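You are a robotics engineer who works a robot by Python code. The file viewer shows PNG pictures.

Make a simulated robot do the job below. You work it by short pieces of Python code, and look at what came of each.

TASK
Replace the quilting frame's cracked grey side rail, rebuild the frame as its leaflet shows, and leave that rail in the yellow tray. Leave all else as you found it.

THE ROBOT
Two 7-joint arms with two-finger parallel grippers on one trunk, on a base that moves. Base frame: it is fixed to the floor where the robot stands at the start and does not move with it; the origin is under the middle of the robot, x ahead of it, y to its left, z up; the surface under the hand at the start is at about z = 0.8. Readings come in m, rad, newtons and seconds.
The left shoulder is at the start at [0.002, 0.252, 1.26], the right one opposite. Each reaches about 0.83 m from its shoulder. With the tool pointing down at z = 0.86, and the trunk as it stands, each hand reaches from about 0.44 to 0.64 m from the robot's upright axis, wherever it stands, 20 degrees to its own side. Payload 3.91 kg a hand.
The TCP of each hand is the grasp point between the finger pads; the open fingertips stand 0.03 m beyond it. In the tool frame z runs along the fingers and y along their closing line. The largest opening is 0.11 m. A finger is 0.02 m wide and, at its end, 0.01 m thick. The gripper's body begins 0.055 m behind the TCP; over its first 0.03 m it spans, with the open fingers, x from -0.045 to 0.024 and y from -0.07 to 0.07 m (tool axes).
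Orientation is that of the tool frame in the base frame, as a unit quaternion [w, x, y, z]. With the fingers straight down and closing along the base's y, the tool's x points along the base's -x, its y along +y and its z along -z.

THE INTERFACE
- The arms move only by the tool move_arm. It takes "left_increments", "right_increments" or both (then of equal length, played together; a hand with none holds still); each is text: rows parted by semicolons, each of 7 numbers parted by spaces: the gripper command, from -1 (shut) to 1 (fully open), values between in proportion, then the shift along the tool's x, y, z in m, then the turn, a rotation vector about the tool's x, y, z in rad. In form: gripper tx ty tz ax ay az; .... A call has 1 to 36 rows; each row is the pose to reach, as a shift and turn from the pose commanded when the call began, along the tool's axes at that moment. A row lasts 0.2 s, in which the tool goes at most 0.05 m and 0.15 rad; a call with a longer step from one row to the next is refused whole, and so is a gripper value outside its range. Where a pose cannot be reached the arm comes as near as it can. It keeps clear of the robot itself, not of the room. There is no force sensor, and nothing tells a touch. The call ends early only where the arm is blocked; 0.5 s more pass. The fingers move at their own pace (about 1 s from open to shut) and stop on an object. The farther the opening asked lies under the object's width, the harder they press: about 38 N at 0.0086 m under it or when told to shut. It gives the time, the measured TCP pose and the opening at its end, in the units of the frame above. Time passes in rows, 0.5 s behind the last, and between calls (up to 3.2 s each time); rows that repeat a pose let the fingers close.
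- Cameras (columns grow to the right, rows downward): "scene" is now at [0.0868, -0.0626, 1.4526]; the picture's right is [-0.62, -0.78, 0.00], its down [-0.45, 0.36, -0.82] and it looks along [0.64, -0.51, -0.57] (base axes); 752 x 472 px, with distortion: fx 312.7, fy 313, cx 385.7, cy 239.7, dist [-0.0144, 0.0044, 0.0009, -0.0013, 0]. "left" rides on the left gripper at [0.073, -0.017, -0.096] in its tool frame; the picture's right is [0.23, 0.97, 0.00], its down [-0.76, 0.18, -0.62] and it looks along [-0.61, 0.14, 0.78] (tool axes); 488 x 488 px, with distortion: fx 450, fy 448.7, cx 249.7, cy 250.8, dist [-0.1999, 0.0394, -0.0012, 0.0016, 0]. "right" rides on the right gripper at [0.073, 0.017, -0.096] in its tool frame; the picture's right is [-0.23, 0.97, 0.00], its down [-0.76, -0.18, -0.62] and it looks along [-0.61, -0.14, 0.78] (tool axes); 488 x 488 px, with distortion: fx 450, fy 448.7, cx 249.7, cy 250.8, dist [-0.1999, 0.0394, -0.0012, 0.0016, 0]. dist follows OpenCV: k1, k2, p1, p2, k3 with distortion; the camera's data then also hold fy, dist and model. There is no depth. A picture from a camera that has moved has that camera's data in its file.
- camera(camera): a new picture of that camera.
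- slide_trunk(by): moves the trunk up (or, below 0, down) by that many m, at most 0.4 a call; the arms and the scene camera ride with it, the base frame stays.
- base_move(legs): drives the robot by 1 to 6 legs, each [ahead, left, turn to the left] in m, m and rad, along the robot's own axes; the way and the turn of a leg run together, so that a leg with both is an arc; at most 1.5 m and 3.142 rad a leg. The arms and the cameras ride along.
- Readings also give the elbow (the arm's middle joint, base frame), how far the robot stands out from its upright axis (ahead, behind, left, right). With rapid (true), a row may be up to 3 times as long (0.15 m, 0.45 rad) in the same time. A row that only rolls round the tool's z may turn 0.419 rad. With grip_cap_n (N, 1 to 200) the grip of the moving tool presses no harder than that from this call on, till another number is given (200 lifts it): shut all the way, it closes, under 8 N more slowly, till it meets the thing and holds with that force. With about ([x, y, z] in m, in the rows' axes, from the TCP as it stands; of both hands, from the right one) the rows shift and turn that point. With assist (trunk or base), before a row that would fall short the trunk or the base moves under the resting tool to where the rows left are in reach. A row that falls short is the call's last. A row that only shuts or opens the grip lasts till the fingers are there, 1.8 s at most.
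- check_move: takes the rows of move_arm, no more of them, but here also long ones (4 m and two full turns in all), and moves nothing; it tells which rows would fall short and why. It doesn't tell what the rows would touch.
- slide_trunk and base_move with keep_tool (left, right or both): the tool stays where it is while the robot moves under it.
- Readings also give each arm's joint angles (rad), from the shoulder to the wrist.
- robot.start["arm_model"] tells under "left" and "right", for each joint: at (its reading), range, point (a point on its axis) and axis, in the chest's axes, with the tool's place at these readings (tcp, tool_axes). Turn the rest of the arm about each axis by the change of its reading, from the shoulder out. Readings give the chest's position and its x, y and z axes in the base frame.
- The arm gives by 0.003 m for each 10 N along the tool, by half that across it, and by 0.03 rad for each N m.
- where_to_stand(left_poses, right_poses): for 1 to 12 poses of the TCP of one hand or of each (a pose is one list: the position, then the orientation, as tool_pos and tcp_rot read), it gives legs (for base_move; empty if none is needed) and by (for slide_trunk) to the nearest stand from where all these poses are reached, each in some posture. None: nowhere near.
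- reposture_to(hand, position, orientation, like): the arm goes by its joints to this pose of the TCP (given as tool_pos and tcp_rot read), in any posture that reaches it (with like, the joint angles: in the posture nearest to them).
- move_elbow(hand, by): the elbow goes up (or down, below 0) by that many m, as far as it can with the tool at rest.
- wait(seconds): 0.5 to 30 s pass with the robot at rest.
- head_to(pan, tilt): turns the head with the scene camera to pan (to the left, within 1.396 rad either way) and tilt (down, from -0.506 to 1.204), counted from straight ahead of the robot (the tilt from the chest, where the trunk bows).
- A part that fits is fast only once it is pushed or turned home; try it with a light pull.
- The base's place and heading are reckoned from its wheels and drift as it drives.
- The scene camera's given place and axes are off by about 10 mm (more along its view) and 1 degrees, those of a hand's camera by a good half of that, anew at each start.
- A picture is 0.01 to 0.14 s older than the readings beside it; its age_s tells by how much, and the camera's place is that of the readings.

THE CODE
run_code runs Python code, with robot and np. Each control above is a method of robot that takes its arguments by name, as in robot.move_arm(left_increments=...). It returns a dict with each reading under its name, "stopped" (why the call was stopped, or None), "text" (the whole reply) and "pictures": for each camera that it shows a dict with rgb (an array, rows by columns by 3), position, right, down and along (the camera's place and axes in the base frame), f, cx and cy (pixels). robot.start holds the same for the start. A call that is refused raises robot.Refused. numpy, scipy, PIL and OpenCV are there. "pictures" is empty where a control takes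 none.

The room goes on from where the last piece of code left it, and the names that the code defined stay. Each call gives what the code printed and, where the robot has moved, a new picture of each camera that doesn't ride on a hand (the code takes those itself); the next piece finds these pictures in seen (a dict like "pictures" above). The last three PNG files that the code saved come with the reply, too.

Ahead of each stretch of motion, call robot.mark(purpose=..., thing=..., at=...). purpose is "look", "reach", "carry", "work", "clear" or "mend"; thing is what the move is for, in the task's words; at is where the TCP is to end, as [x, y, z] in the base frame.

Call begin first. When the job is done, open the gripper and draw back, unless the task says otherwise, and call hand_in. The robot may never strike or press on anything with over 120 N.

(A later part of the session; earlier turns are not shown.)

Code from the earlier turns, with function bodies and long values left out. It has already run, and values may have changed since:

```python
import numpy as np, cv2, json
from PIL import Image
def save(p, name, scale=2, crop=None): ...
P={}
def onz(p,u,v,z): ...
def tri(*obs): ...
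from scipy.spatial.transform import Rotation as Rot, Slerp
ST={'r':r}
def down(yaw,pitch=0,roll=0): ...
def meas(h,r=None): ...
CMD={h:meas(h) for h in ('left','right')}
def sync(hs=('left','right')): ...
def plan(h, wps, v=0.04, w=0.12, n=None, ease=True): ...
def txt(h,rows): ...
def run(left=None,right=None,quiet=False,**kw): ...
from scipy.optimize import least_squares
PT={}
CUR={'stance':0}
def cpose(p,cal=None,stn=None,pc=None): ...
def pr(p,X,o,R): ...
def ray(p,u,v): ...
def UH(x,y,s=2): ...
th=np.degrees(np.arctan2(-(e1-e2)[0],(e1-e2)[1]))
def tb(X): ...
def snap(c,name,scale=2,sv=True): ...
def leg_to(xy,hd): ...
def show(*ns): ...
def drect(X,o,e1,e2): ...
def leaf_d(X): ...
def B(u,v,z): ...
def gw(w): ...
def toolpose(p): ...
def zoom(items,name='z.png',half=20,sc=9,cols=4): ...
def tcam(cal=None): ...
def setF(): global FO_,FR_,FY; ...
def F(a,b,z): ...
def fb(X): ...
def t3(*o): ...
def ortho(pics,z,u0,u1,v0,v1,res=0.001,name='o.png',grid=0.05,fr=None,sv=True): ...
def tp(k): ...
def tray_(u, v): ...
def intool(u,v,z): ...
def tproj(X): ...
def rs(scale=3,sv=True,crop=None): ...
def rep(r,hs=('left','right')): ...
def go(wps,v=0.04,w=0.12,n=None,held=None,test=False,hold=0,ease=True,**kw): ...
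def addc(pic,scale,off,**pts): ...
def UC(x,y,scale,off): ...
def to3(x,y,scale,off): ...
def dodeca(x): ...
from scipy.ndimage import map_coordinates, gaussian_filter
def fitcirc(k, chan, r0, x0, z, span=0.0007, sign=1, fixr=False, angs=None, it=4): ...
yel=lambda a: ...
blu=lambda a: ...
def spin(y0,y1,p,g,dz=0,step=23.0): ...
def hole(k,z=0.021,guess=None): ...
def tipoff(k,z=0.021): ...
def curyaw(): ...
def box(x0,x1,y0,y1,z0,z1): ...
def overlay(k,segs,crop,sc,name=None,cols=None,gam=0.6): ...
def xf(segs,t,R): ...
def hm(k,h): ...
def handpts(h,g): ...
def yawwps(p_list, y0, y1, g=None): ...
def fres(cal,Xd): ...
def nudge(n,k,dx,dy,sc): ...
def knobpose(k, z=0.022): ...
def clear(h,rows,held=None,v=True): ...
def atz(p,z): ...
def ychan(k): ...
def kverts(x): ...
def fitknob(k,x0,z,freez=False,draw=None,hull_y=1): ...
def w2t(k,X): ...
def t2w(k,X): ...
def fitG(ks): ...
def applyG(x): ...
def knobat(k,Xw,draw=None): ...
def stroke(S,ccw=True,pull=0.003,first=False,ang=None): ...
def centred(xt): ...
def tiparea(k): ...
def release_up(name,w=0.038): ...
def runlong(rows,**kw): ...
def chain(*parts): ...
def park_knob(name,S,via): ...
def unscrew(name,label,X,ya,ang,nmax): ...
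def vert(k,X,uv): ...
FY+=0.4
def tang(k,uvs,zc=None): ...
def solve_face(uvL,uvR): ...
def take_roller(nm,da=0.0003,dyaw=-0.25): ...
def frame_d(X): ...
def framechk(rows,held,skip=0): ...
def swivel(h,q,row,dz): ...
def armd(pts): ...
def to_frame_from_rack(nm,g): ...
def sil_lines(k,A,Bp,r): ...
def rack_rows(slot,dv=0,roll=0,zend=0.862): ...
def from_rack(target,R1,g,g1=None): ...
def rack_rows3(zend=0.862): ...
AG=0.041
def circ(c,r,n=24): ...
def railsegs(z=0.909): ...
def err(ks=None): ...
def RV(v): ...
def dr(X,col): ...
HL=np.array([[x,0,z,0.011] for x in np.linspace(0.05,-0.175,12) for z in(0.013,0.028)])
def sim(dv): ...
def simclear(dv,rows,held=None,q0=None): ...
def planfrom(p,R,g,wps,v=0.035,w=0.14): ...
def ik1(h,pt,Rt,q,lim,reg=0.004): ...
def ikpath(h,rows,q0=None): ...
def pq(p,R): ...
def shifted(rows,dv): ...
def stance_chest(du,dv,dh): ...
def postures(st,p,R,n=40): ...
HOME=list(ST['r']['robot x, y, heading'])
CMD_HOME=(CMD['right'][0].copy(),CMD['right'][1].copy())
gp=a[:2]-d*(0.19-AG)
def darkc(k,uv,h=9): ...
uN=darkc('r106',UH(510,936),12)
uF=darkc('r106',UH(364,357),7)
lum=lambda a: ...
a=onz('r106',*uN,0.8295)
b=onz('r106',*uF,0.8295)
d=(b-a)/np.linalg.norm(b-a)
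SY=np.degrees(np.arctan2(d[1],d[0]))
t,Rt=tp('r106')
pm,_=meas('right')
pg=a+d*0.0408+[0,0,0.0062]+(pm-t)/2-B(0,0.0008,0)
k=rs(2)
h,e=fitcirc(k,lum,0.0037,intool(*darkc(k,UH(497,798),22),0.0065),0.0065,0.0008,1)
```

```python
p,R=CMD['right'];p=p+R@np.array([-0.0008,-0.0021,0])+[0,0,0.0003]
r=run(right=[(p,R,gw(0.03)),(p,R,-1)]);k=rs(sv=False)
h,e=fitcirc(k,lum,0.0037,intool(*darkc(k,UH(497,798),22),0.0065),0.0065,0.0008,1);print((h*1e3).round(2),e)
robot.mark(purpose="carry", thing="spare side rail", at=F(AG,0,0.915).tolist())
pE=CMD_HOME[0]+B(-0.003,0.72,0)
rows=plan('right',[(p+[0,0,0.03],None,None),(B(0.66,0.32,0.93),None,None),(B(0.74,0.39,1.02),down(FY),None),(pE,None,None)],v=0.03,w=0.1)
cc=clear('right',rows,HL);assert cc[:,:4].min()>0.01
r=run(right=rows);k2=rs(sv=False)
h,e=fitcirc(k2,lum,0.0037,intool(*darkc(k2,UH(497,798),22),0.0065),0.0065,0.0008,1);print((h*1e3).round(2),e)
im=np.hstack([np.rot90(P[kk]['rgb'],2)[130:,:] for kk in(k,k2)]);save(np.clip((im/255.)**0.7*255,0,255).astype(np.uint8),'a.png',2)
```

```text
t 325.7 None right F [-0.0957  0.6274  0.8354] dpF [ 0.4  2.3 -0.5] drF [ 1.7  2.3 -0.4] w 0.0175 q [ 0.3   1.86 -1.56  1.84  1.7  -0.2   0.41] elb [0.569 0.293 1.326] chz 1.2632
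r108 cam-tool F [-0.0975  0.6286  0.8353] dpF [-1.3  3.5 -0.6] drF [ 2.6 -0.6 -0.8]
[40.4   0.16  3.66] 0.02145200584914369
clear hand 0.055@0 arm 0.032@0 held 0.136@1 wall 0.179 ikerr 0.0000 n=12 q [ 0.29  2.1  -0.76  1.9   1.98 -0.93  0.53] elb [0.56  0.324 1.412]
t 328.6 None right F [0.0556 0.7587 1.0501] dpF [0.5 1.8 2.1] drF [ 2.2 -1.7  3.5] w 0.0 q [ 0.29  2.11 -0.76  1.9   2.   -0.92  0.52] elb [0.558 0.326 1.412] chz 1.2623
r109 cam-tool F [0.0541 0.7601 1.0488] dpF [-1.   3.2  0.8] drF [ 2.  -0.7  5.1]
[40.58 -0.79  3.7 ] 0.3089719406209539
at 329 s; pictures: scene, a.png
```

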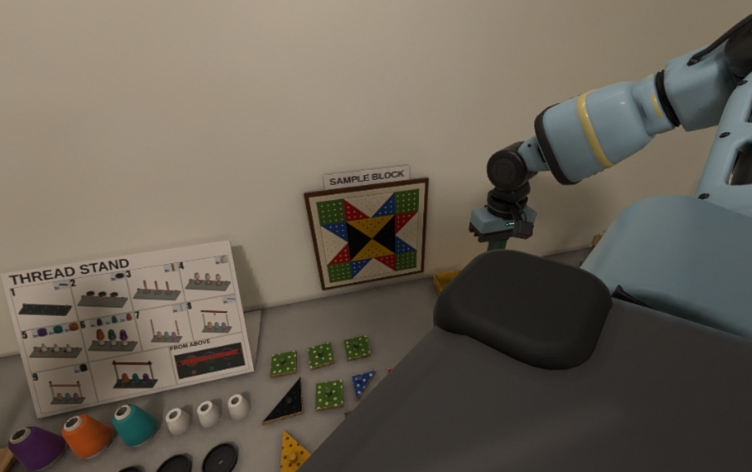

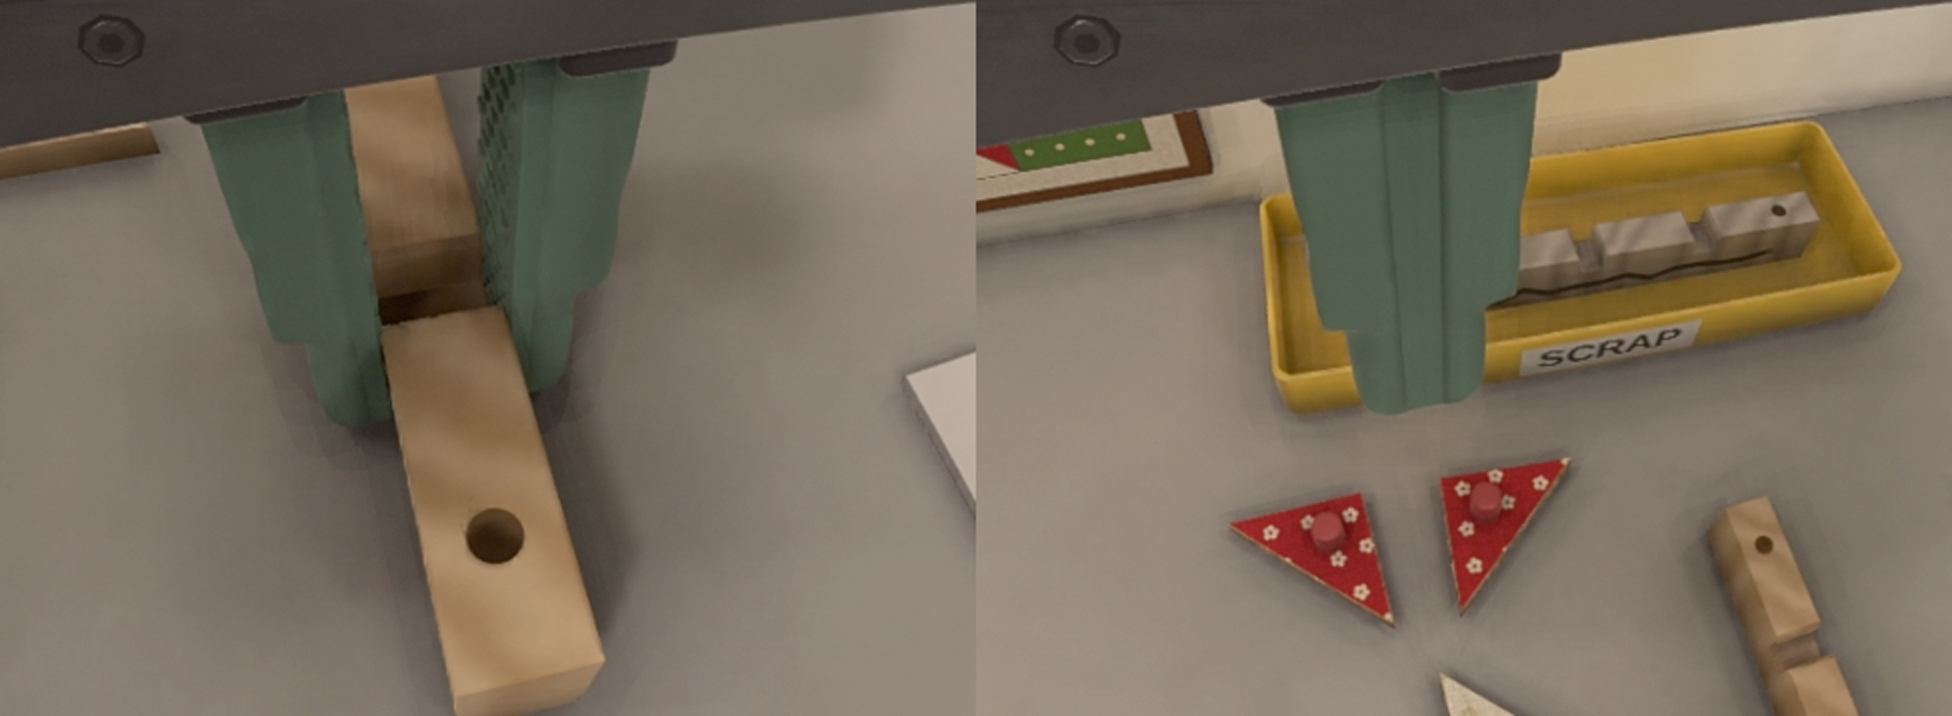

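```python
for kk,pts in(('r101',[(780,799),(740,766),(780,752),(838,882),(857,908)]),('r109',[(787,805),(748,770),(790,757),(843,886),(857,916)])):
    print(kk,[tb(onz(kk,*UH(*px),0.8295))[:2].round(4).tolist() for px in pts])
im=np.hstack([np.rot90(P[kk]['rgb'],2)[340:,330:470] for kk in('r101','r109')]);save(np.clip((im/255.)**0.7*255,0,255).astype(np.uint8),'a.png',6)
im=np.hstack([np.rot90(P[kk]['rgb'],2)[150:420,120:330] for kk in('r97','r108')]);save(np.clip((im/255.)**0.6*255,0,255).astype(np.uint8),'b.png',4)
print(ST['r']['text']);print(txt('right',rows)[:10],[g for p_,R_,g in rows])
```

```text
r101 [[0.7904, 0.3135], [0.8065, 0.3239], [0.808, 0.3066], [0.7551, 0.3035], [0.7443, 0.3001]]
r109 [[0.7886, 0.3133], [0.8053, 0.3232], [0.8062, 0.3052], [0.7543, 0.3037], [0.7427, 0.3026]]
t: 328.6
left_tool_pos: [0.8162, 1.0258, 1.2204]
left_tcp_rot: [0.0, 0.043, 0.999, 0.0]
left_width: 0.1097
left_joint angles: [1.936, 0.644, -1.468, 1.581, -1.368, 1.815, -2.602]
left_elbow: [0.5587, 1.1734, 1.3283]
right_tool_pos: [0.8788, 0.2047, 1.0501]
right_tcp_rot: [0.001, 0.124, 0.992, 0.001]
right_width: 0.0
right_joint angles: [0.293, 2.112, -0.764, 1.902, 1.997, -0.922, 0.522]
right_elbow: [0.6256, 0.1617, 1.4124]
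right joints allow a turn about the tool's z of: [2.967, -3.491]
trunk travel left (down, up): [-0.514, 0.0]
robot x, y, heading: [0.4444, 0.6787, 0.344]
stands out: [0.521, 0.28, 0.498, 0.653]
chest position: [0.4267, 0.6733, 1.2623]
chest axes: [[0.9337, 0.336, -0.124], [-0.3387, 0.9409, 0.0001], [0.1167, 0.0419, 0.9923]]
head pan, tilt: [-0.85, 0.618]
-1.00000 0 [np.float64(-1.0), np.float64(-1.0), np.float64(-1.0), np.float64(-1.0), np.float64(-1.0), np.float64(-1.0), np.float64(-1.0), np.float64(-1.0), np.float64(-1.0), np.float64(-1.0), np.float64(-1.0), np.float64(-1.0)]
at 329 s; pictures: a.png, b.png
```

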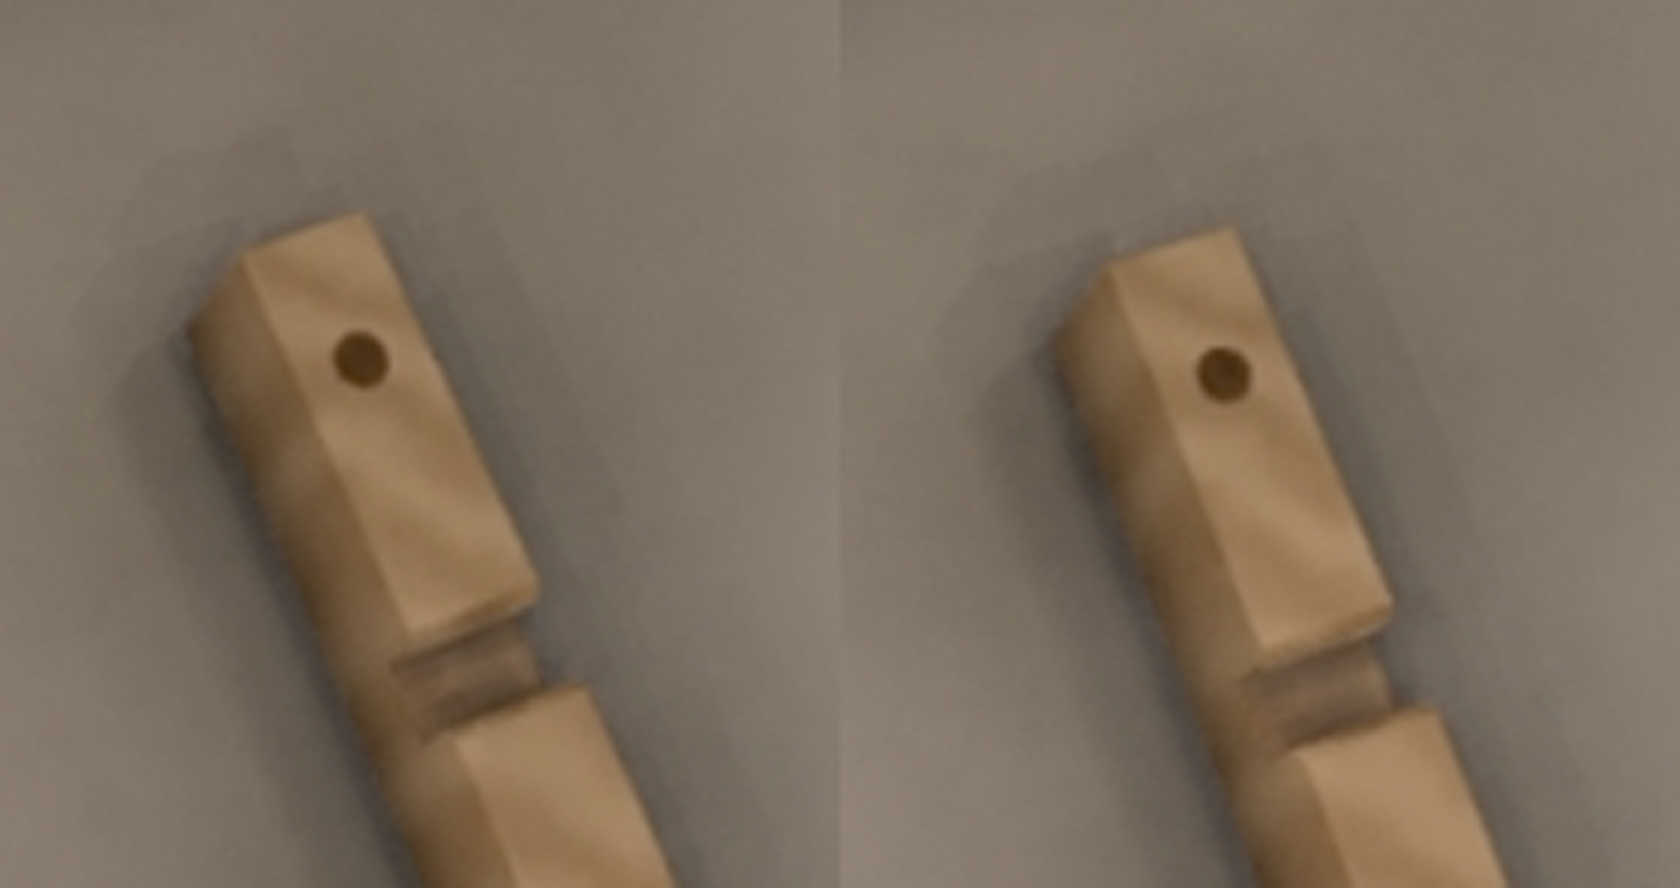

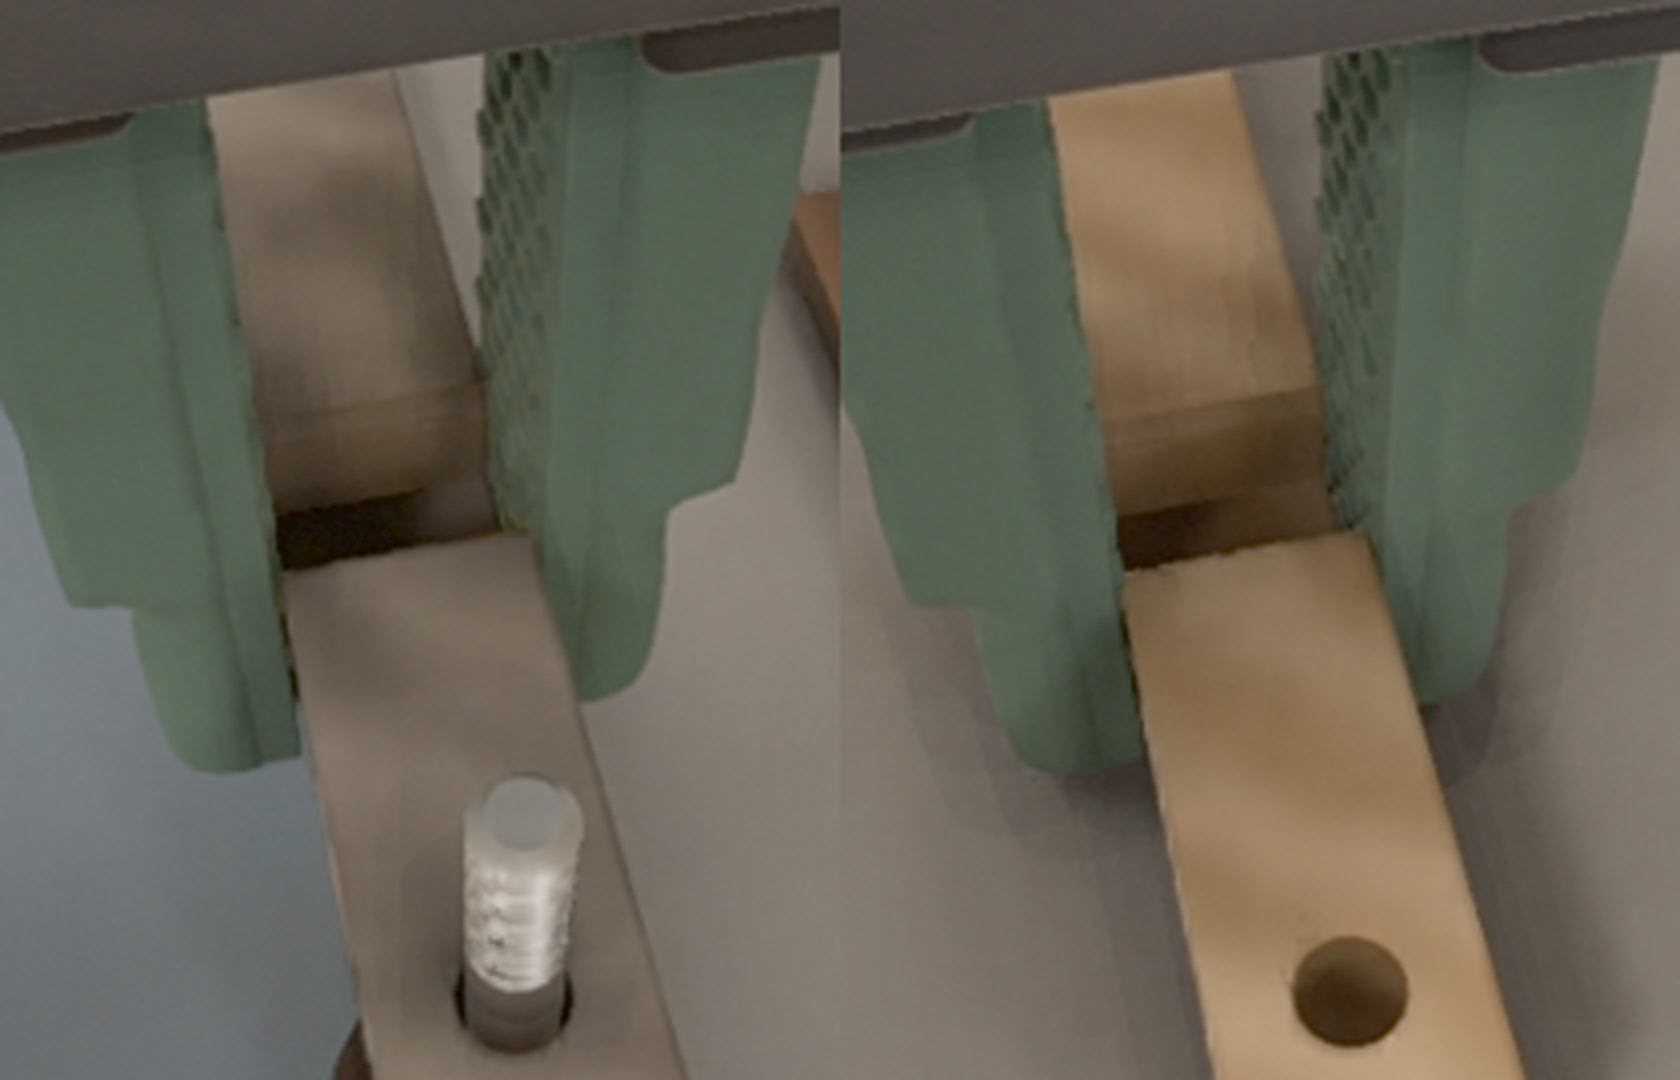

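```python
robot.mark(purpose="mend", thing="spare side rail", at=B(0.694,0.31,0.836).tolist())
r=go([(B(0.74,0.36,1.0),down(th+2),gw(0.032)),(B(0.694,0.312,0.945),down(th+2.2),None),(B(0.694,0.31,0.915),None,None)],v=0.033);k=rs(2)
```

```text
clear hand 0.098@6 arm 0.083@7 held 9.000@0 wall 0.187 ikerr 0.0000 n=8 q [ 0.41  2.03 -1.43  1.87  1.96 -0.45  0.22] elb [0.547 0.3   1.376]
t 330.6 None right F [-0.0426  0.6365  0.9161] dpF [0.5 1.9 1.1] drF [ 0.3 -2.  -5. ] w 0.0323 q [ 0.44  2.03 -1.44  1.88  1.94 -0.46  0.24] elb [0.544 0.297 1.377] chz 1.2623
r110 cam-tool F [-0.0432  0.6367  0.914 ] dpF [-0.   2.1 -1. ] drF [ 3.1 -3.8 -2. ]
at 331 s; pictures: scene, r110.png
```

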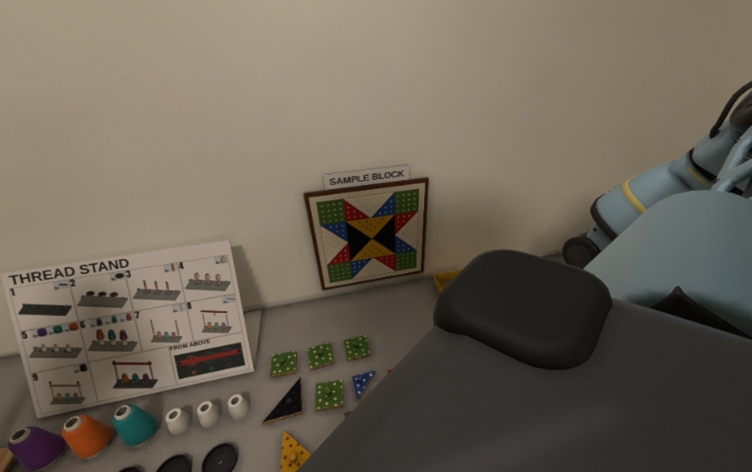

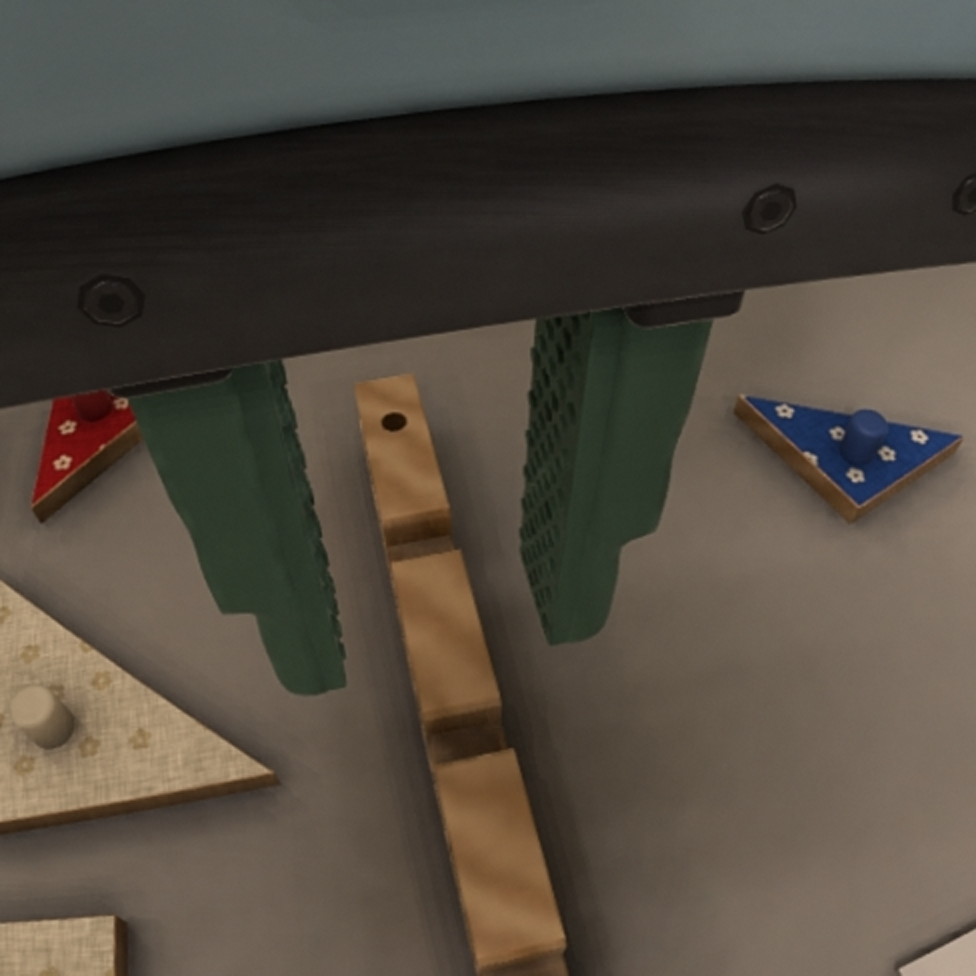

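```python
def edgefit(k,segs_fn,x0,free,span=5,it=4,proj=None,draw=None,sig=0.6,step=3.0,prior=None,verbose=True):
    # segs_fn(x) gives segments (a,b); proj maps points to pixels; the strongest colour edge across each is fitted
    proj=proj or tproj;im=np.stack([gaussian_filter(np.sqrt(P[k]['rgb'][...,c_].astype(float)),sig) for c_ in range(3)],-1);x=np.array(x0,float);free=list(free)
    ns=[max(2,int(np.linalg.norm(np.diff(proj(np.array(s[:2])),axis=0))/step)) for s in segs_fn(x)]
    def pts(x): return np.vstack([np.linspace(s[0],s[1],n) for s,n in zip(segs_fn(x),ns)])
    for i in range(it):
        sp=span if i<2 else min(span,2.5)
        S=segs_fn(x);X=pts(x);D=np.vstack([np.tile((s[1]-s[0])/np.linalg.norm(s[1]-s[0]),(n,1)) for s,n in zip(S,ns)]);uv=proj(X);t=proj(X+D*2e-4)-uv;t/=np.linalg.norm(t,axis=1)[:,None];nn=np.c_[-t[:,1],t[:,0]]
        ss=np.arange(-sp,sp+0.01,0.1);pf=0
        for dt in(-1.5,0,1.5):
            Q=uv[:,None]+nn[:,None]*ss[None,:,None]+t[:,None]*dt;pf=pf+np.stack([map_coordinates(im[...,c_],[Q[...,1],Q[...,0]],order=3,mode='nearest') for c_ in range(3)],-1)
        g=np.linalg.norm(np.gradient(pf,axis=1),axis=2);j=g.argmax(1);w=g.max(1);w=np.minimum(w/np.median(w),1)*(j>0)*(j<len(ss)-1)*((uv>2)&(uv<485)).all(1);E=uv+nn*ss[j][:,None]
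        def f(y):
            z=x.copy();z[free]=y;e=w*((proj(pts(z))-E)*nn).sum(1)
            return np.r_[e,prior(z)] if prior else e
        s=least_squares(f,x[free],loss='soft_l1',f_scale=0.3,x_scale=1e-3);x[free]=s.x
    if verbose: print(k,'fit',(x*1e3).round(2),'rms %.2f px'%np.sqrt(np.mean(s.fun**2)),'sd',(np.sqrt(np.diag(np.linalg.pinv(s.jac.T@s.jac)))*0.5*1e3).round(2))
    if draw:
        sc=3;o=cv2.resize(np.ascontiguousarray(np.rot90(P[k]['rgb'],2)),None,fx=sc,fy=sc,interpolation=cv2.INTER_CUBIC);o=np.clip((o/255.)**0.65*255,0,255).astype(np.uint8)
        for q_,e_ in zip(proj(pts(x)),E):
            cv2.circle(o,tuple(np.round(((487-q_+.5)*sc-.5)*16).astype(int)),20,(255,0,0),-1,cv2.LINE_AA,4)
        U=((487-proj(pts(x))+.5)*sc);x0_,y0_=np.maximum(U.min(0)-60,0).astype(int);x1_,y1_=(U.max(0)+60).astype(int);Image.fromarray(o[y0_:y1_,x0_:x1_]).save(draw)
    return x
def railmodel(xr,xl,nx):
    # x = (x,y,z of the notch centre on the top face, yaw, pitch, half width) in the tool frame
    def fn(x):
        Rr=RV([0,x[4],x[3]]);hw=x[5];S=[([a,-hw,0],[b,-hw,0]) for a,b in xr]+[([a,hw,0],[b,hw,0]) for a,b in xl]+[([a,-0.007,0],[a,0.007,0]) for a in nx]
        return [(x[:3]+Rr@a,x[:3]+Rr@b) for a,b in S]
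    return fn
segs=[(-0.110,-0.064),(-0.046,-0.009),(0.009,0.045)]
x=edgefit('r110',railmodel(segs,segs,[0.0065,-0.0485,-0.113]),[*intool(*UH(469,731),0.0855),0,0,0.009],[0,1,2,3,5],draw='a.png')
print(intool(*darkc('r110',UH(394,422),8),x[2]))
xo=edgefit('r99',railmodel([(-0.04,-0.012),(0.012,0.056)],[(0.022,0.056)],[0.0065,0.058]),[0.0008,0,0.0065,0,0,0.009],[0,1,2,3],draw='b.png')
```

```text
r110 fit [-1.71 -4.88 87.33 -3.3   0.    9.46] rms 0.45 px sd [0.24 0.05 0.51 0.65 0.04]
[-0.0972 -0.0049  0.0873]
r99 fit [1.98 0.27 3.56 3.1  0.   9.  ] rms 0.48 px sd [0.19 0.06 0.31 0.78]
at 331 s; pictures: a.png, b.png
```

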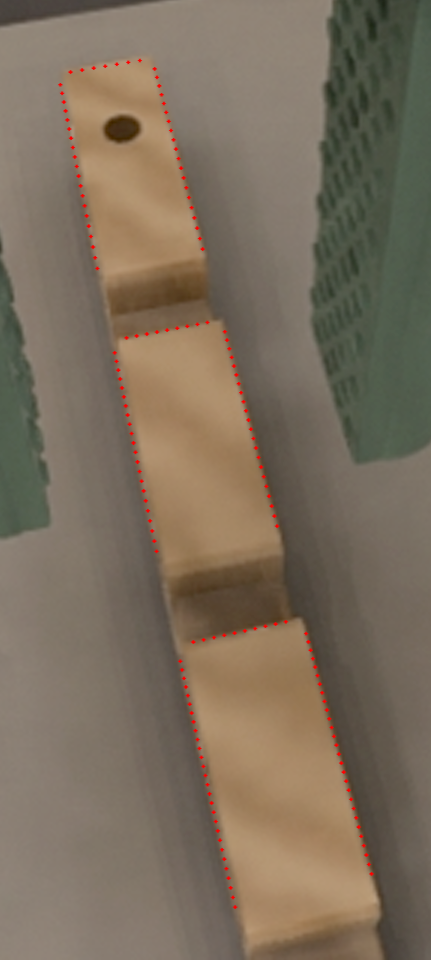

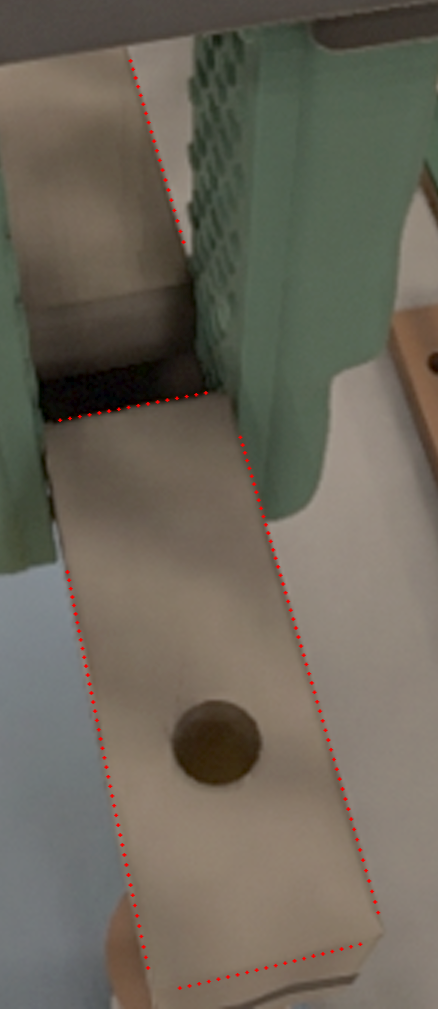

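```python
p,R=CMD['right'];pg=atz(p+R@np.array([-0.0012,-0.0046,0]),0.8352);Rg=R@RV([0,0,-0.002])
r=go([(pg+[0,0,0.04],Rg,gw(0.03)),(pg,None,None)],v=0.02);k=rs(sv=False)
mid=lambda:railmodel([(-0.04,-0.012),(0.014,0.046)],[(0.022,0.046)],[0.0065])
x=edgefit(k,mid(),[0,0,0.0057,0,0,0.0092],[0,1,3],span=9,draw='a.png')
assert abs(x[1])<0.002 and abs(x[0])<0.003
pg=pg+Rg@np.array([0,x[1],0])
r=run(right=[(pg,Rg,-1)]*2);k=rs(sv=False)
robot.mark(purpose="carry", thing="spare side rail", at=F(0.095,0,0.915).tolist())
r=go([(pg+[0,0,0.012],None,None)],v=0.004);k2=rs(sv=False)
im=np.hstack([np.rot90(P[kk]['rgb'],2)[130:,60:400] for kk in(k,k2)]);save(np.clip((im/255.)**0.7*255,0,255).astype(np.uint8),'b.png',2.5)
```

```text
clear hand 0.094@2 arm 0.057@5 held 9.000@0 wall 0.273 ikerr 0.0000 n=6 q [ 0.39  1.81 -1.49  1.7   1.88 -0.37  0.27] elb [0.574 0.296 1.309]
t 332.4 None right F [-0.0416  0.6312  0.8349] dpF [ 0.3  1.2 -0.3] drF [ 2.3 -1.7  3. ] w 0.0303 q [ 0.39  1.81 -1.48  1.71  1.87 -0.36  0.28] elb [0.574 0.291 1.312] chz 1.2623
r111 cam-tool F [-0.0414  0.631   0.8344] dpF [ 0.5  1.  -0.8] drF [ 1.1 -3.2  2.7]
r111 fit [ 0.27 -0.02  5.7   4.12  0.    9.2 ] rms 0.12 px sd [0.05 0.05 1.41]
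t 333.2 None right F [-0.0417  0.6313  0.8349] dpF [ 0.2  1.3 -0.3] drF [ 2.3 -1.7  3. ] w 0.0175 q [ 0.39  1.81 -1.48  1.71  1.87 -0.36  0.28] elb [0.574 0.291 1.312] chz 1.2623
r112 cam-tool F [-0.0415  0.631   0.8345] dpF [ 0.4  1.  -0.7] drF [ 1.3 -3.1  2.7]
clear hand 0.097@3 arm 0.058@0 held 9.000@0 wall 0.273 ikerr 0.0000 n=4 q [ 0.4   1.84 -1.48  1.73  1.89 -0.38  0.26] elb [0.57  0.296 1.319]
t 334.3 None right F [-0.0425  0.6304  0.8478] dpF [-0.6  0.4  0.6] drF [ 0.3 -2.   3. ] w 0.0175 q [ 0.39  1.85 -1.48  1.74  1.88 -0.37  0.27] elb [0.571 0.297 1.32 ] chz 1.2623
r113 cam-tool F [-0.0438  0.6328  0.8469] dpF [-1.9  2.8 -0.3] drF [ 3.7 -2.5  4.6]
at 334 s; pictures: scene, a.png, b.png
```

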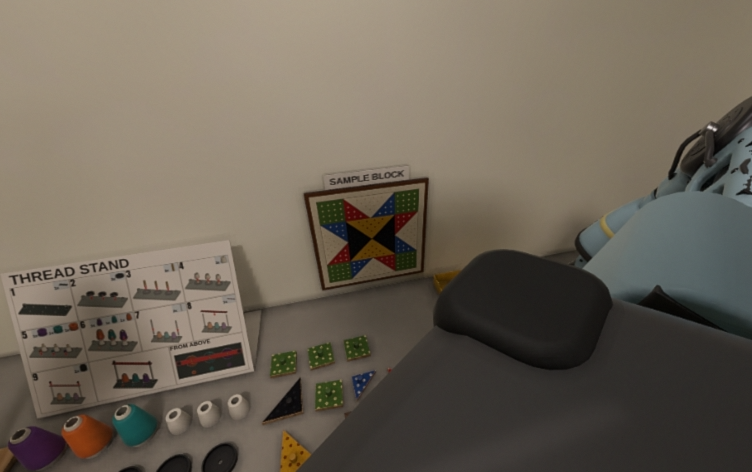

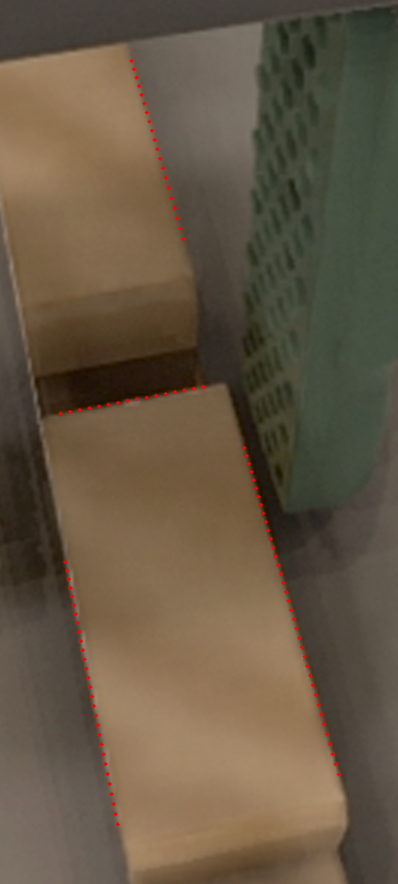

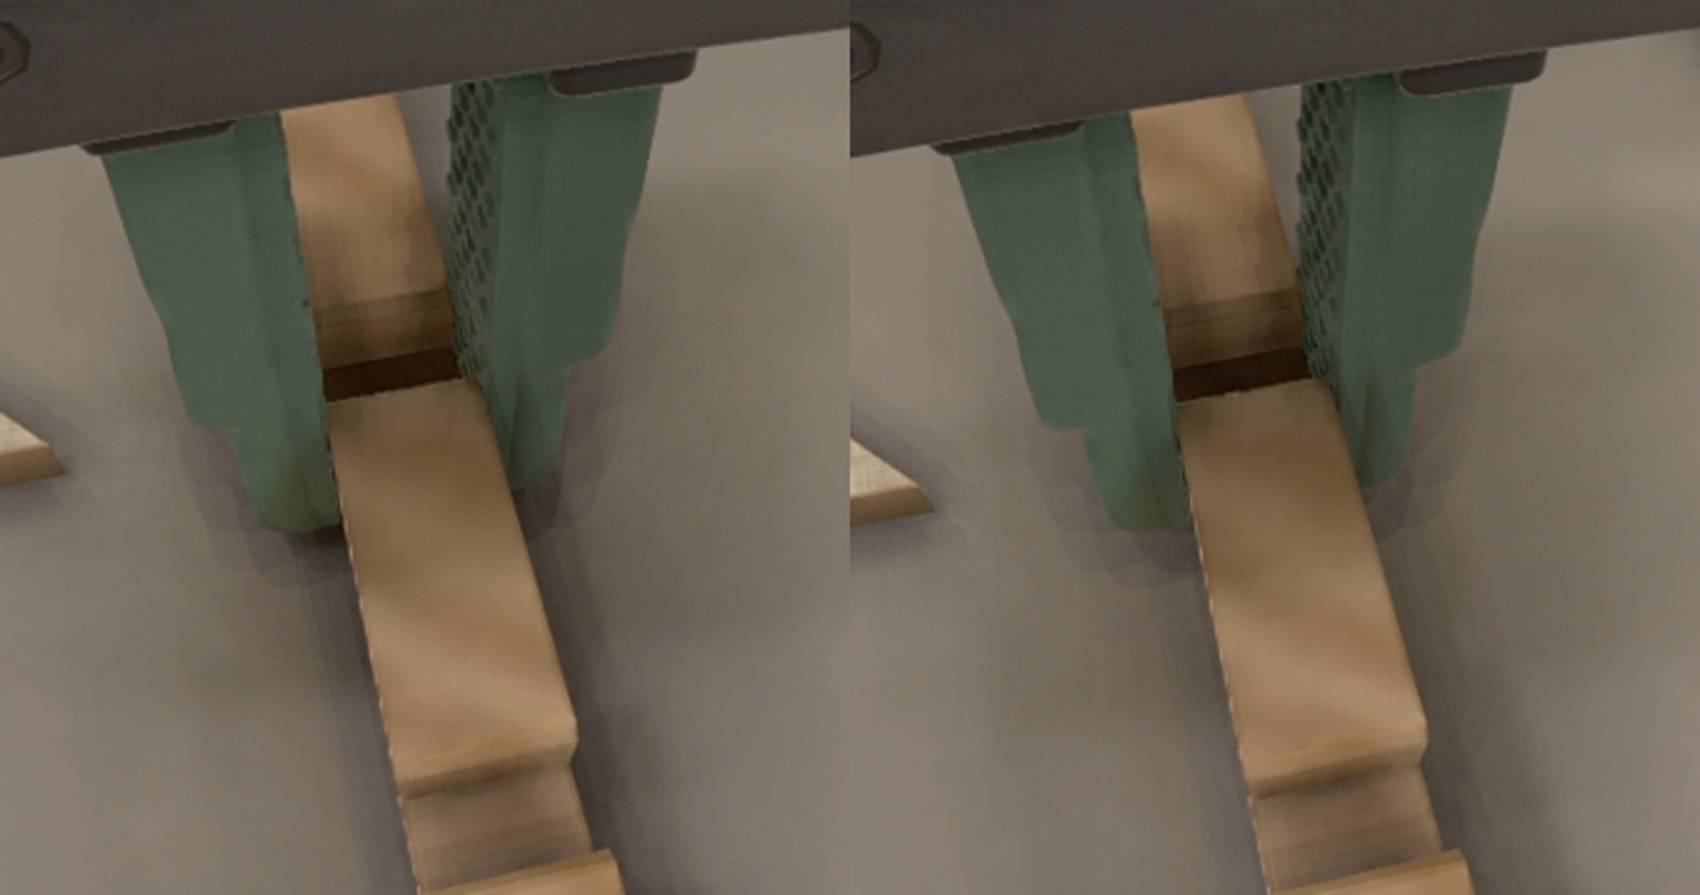

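```python
x0=edgefit(k,mid(),[0,0,0.0057,0,0,0.0092],[0,1,3]);x1=edgefit(k2,mid(),[0,0,0.0057,0,0,0.0092],[0,1,3])
r=go([(atz(pg,0.92),None,None)],v=0.014);k3=rs(sv=False);x2=edgefit(k3,mid(),[0,0,0.0057,0,0,0.0092],[0,1,3])
assert r['right_width']>0.016 and np.abs(x2-x0)[:2].max()<0.0004
HM=np.array([[x,0,z,0.011] for x in np.linspace(0.105,-0.105,12) for z in(0.013,0.028)])
rows=plan('right',[(B(0.72,0.34,0.98),None,None),(B(0.76,0.395,1.03),down(FY),None),(pE,None,None)],v=0.024,w=0.1)
cc=clear('right',rows,HM);assert cc[:,:4].min()>0.01
r=run(right=rows);k4=rs(2);x3=edgefit(k4,mid(),[0,0,0.0057,0,0,0.0092],[0,1,3])
for d in np.linspace(0,-0.72,7): simclear(d,[(pE+B(0,d,0),down(FY),-1)],HM)
```

```text
r112 fit [0.07 0.31 5.7  2.78 0.   9.2 ] rms 0.18 px sd [0.05 0.05 1.53]
r113 fit [0.09 0.33 5.7  2.57 0.   9.2 ] rms 0.23 px sd [0.05 0.04 1.32]
clear hand 0.094@2 arm 0.062@0 held 9.000@0 wall 0.273 ikerr 0.0000 n=7 q [ 0.46  2.04 -1.45  1.86  1.97 -0.48  0.19] elb [0.541 0.297 1.377]
t 336.0 None right F [-0.0435  0.6318  0.9203] dpF [-1.6  1.8  0.3] drF [ 2.3 -1.7  3. ] w 0.0175 q [ 0.46  2.04 -1.45  1.87  1.96 -0.48  0.2 ] elb [0.54  0.297 1.377] chz 1.2623
r114 cam-tool F [-0.0429  0.6323  0.9213] dpF [-1.   2.3  1.3] drF [ 0.7 -3.   1.5]
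r114 fit [0.13 0.27 5.7  2.86 0.   9.2 ] rms 0.67 px sd [0.05 0.03 1.14]
clear hand 0.100@0 arm 0.093@0 held 0.121@0 wall 0.179 ikerr 0.0000 n=10 q [ 0.31  2.1  -0.77  1.9   1.98 -0.93  0.53] elb [0.558 0.325 1.411]
t 338.4 None right F [0.0551 0.7591 1.0486] dpF [-0.   2.2  0.6] drF [ 4.5 -3.5  3.5] w 0.0175 q [ 0.31  2.11 -0.78  1.9   1.99 -0.92  0.52] elb [0.56  0.325 1.412] chz 1.262
r115 cam-tool F [0.0554 0.7586 1.0475] dpF [ 0.3  1.7 -0.5] drF [ 4.8 -1.9  3.2]
r115 fit [0.1  0.31 5.7  3.11 0.   9.2 ] rms 0.40 px sd [0.06 0.03 0.83]
clear hand 0.253@0 arm 0.251@0 held 0.232@0 wall 0.179 ikerr 0.0000 n=1 q [ 0.31  2.11 -0.77  1.9   1.99 -0.93  0.53] elb [0.559 0.326 1.413]
clear hand 0.170@0 arm 0.202@0 held 0.135@0 wall 0.179 ikerr 0.0000 n=1 q [ 0.31  2.11 -0.77  1.9   1.99 -0.93  0.53] elb [0.559 0.206 1.413]
clear hand 0.129@0 arm 0.188@0 held 0.092@0 wall 0.179 ikerr 0.0000 n=1 q [ 0.31  2.11 -0.77  1.9   1.99 -0.93  0.53] elb [0.559 0.086 1.413]
clear hand 0.117@0 arm 0.179@0 held 0.078@0 wall 0.179 ikerr 0.0000 n=1 q [ 0.31  2.11 -0.77  1.9   1.99 -0.93  0.53] elb [ 0.559 -0.034  1.413]
clear hand 0.105@0 arm 0.171@0 held 0.065@0 wall 0.179 ikerr 0.0000 n=1 q [ 0.31  2.11 -0.77  1.9   1.99 -0.93  0.53] elb [ 0.559 -0.154  1.413]
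clear hand 0.094@0 arm 0.162@0 held 0.051@0 wall 0.179 ikerr 0.0000 n=1 q [ 0.31  2.11 -0.77  1.9   1.99 -0.93  0.53] elb [ 0.559 -0.274  1.413]
clear hand 0.107@0 arm 0.175@0 held 0.090@0 wall 0.179 ikerr 0.0000 n=1 q [ 0.31  2.11 -0.77  1.9   1.99 -0.93  0.53] elb [ 0.559 -0.394  1.413]
at 338 s; pictures: scene, r115.png
```

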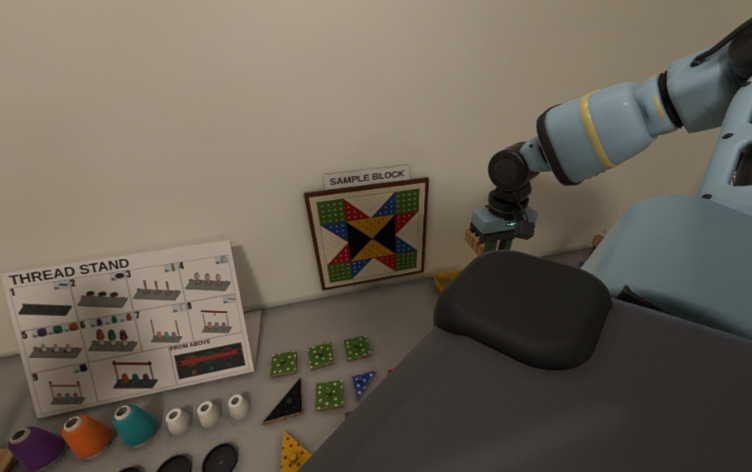

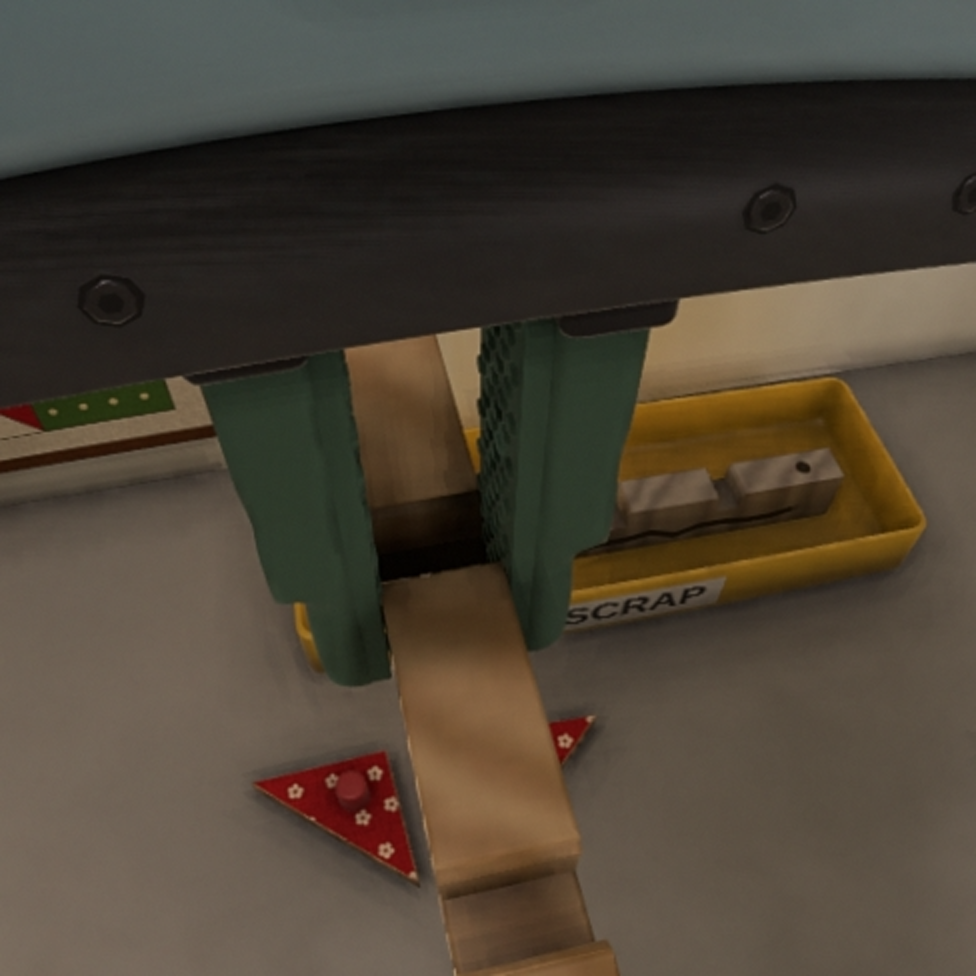

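```python
leg=leg_to(np.array(HOME[:2])+B(-0.001,0,0)[:2],HOME[2]);print(leg)
r=robot.base_move(legs=[leg]);ST['r']=r;CUR['stance']=3;sync();print(r['stopped'],r['t'],r['robot x, y, heading'],HOME,tb(r['right_tool_pos']),r['chest position'],r['right_width'])
k=rs(2);snap('left','l9',sv=False);snap('scene','s9',sv=False);x3=edgefit(k,mid(),[0,0,0.0057,0,0,0.0092],[0,1,3])
```

```text
[-0.4169627149535162, -0.5846632710654311, 0.0020000000000000018]
None 344.1 [0.2453, -0.021, 0.349] [0.2507, -0.0128, 0.346] [ 0.7892 -0.2916  1.048 ] [0.2294, -0.0269, 1.2622] 0.0175
r116 cam-tool F [0.0384 0.0305 1.0486] dpF [ 0.7 -0.5  0.6] drF [ 0.6  0.2 -1.1]
r116 fit [0.13 0.26 5.7  0.77 0.   9.2 ] rms 0.57 px sd [0.06 0.04 1.23]
at 344 s; pictures: scene, r116.png
```

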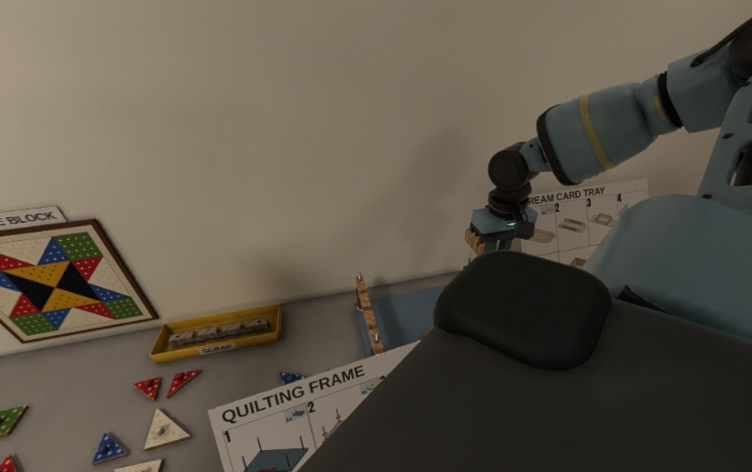

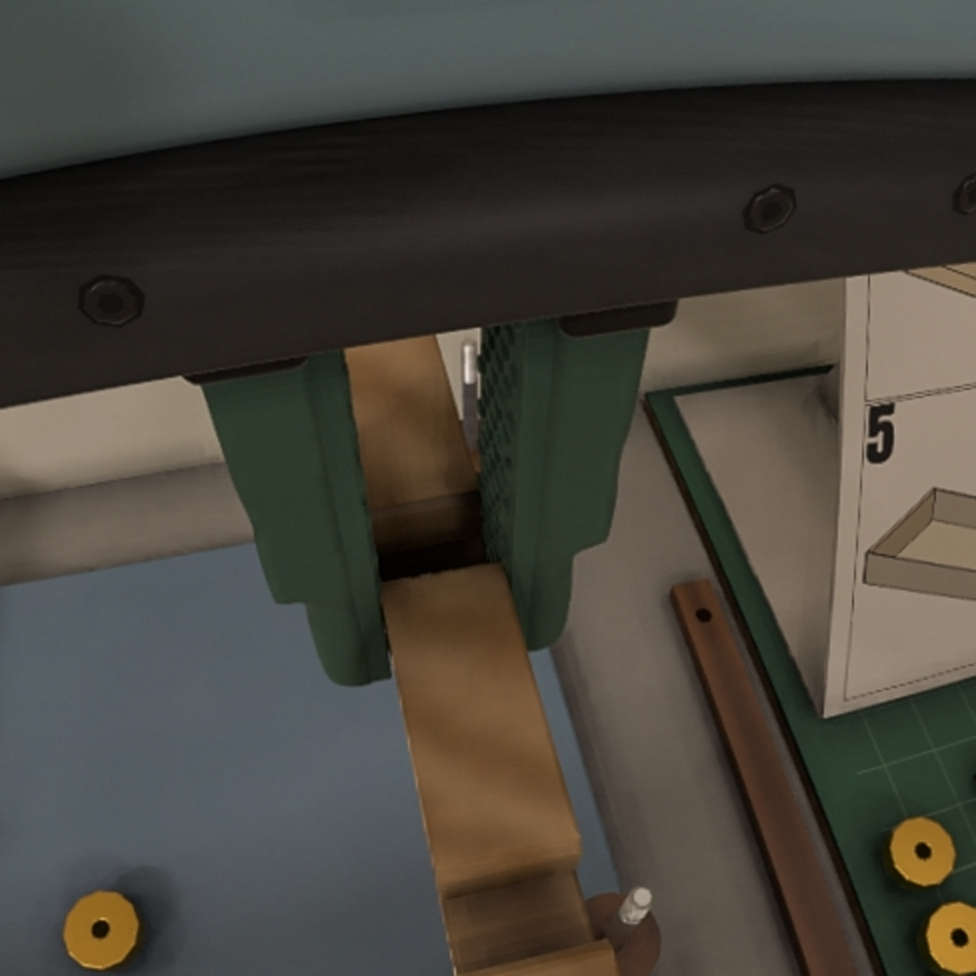

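```python
def gray(k): return cv2.cvtColor(np.ascontiguousarray((np.sqrt(P[k]['rgb']/255.)*255).astype(np.uint8)),cv2.COLOR_RGB2GRAY)
def track(k0,k1,mask,q=0.02,win=17,guess=None):
    a,b=gray(k0),gray(k1);b=np.clip(b*(a[mask>0].mean()/b[mask>0].mean()),0,255).astype(np.uint8)
    p0_=cv2.goodFeaturesToTrack(cv2.GaussianBlur(a,(0,0),0.8),300,q,7,mask=mask.astype(np.uint8),blockSize=5)
    kw=dict(winSize=(win,win),maxLevel=2,criteria=(3,50,0.001));p1,s,_=cv2.calcOpticalFlowPyrLK(a,b,p0_,None,**kw);p2,s2,_=cv2.calcOpticalFlowPyrLK(b,a,p1,None,**kw)
    ok=(s[:,0]&s2[:,0]).astype(bool)&(np.linalg.norm(p2-p0_,axis=2)[:,0]<0.15);return p0_[ok,0],p1[ok,0]
m=np.zeros((488,488),np.uint8);cv2.fillPoly(m,[np.array([(95,170),(340,200),(390,260),(395,480),(5,480),(5,300),(95,300)],np.int32)],1);mL=np.ascontiguousarray(np.rot90(m,2))
a0,a1=track('l7','l9',mL);XL=np.array([onz('l7',*u,0.808) for u in a0])
m=np.zeros((472,752),np.uint8);cv2.fillPoly(m,[np.array([(5,215),(100,215),(160,330),(140,370),(200,370),(195,465),(5,465)],np.int32)],1);cv2.fillPoly(m,[np.array([(215,412),(390,362),(300,465),(225,465)],np.int32)],2)
b0,b1=track('s8','s9',m);XS=[]
nl=np.cross(PT['lfTR']-PT['lfTL'],PT['lfBL']-PT['lfTL'])
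for u in b0:
    o,d=ray('s8',*u)
    if m[int(u[1]),int(u[0])]==2: XS.append(o+d*((PT['lfTL']-o)@nl)/(d@nl))
    elif u[1]<345: XS.append(o+d*(1.0-tb(o)[0])/tb(d)[0])
    else: XS.append(onz('s8',*u,0.808))
XS=np.array(XS);print(len(XL),len(XS))
hb=np.array([*HOME[:2],0])
def moved(k,x):
    o,R=cpose(P[k]);Q=RV([0,0,x[2]]);return hb+[x[0],x[1],0]+Q@(o-hb),Q@R
for nm,sets in(('left',[('l7',XL,a1)]),('scene',[('s8',XS,b1)]),('both',[('l7',XL,a1),('s8',XS,b1)])):
    s=least_squares(lambda x:np.concatenate([(pr(P[k],X,*moved(k,x))-u).ravel() for k,X,u in sets]),np.zeros(3),loss='soft_l1',f_scale=0.2,x_scale=1e-3);print(nm,(s.x*1e3).round(2),'rms',np.sqrt(np.mean(s.fun**2)).round(2),np.median(np.abs(s.fun)).round(2))
xb=s.x;print('odom says',(np.array(ST['r']['robot x, y, heading'])-HOME)*1e3)
for k0,k1 in(('l7','l9'),('s8','s9'),('r100','r116')):
    o0,R0_=cpose(P[k0]);o1,R1_=cpose(P[k1]);print(k0,'reading change',((o1-o0)*1e3).round(1),(Rot.from_matrix(R1_@R0_.T).as_rotvec()*1e3).round(1),'true by base',((moved(k0,xb)[0]-o0)*1e3).round(1))
```

```text
110 151
left [-4.81  0.93  2.92] rms 0.18 0.15
scene [-4.65  0.95  2.53] rms 0.36 0.13
both [-4.76  0.9   2.72] rms 0.31 0.15
odom says [-5.4 -8.2  3. ]
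l7 reading change [-7.5 -5.8 -0.6] [-1.7 -0.2  0.1] true by base [-5.7  1.7 -0. ]
s8 reading change [-4.8 -3.5 -0.9] [-0.1  0.1  0.8] true by base [-4.6  1.2 -0. ]
r100 reading change [-4.7 -5.8 -0. ] [ 4.2 -3.1  2.3] true by base [-3.5  1.9 -0. ]
at 344 s; pictures: none, as the robot has not moved
```

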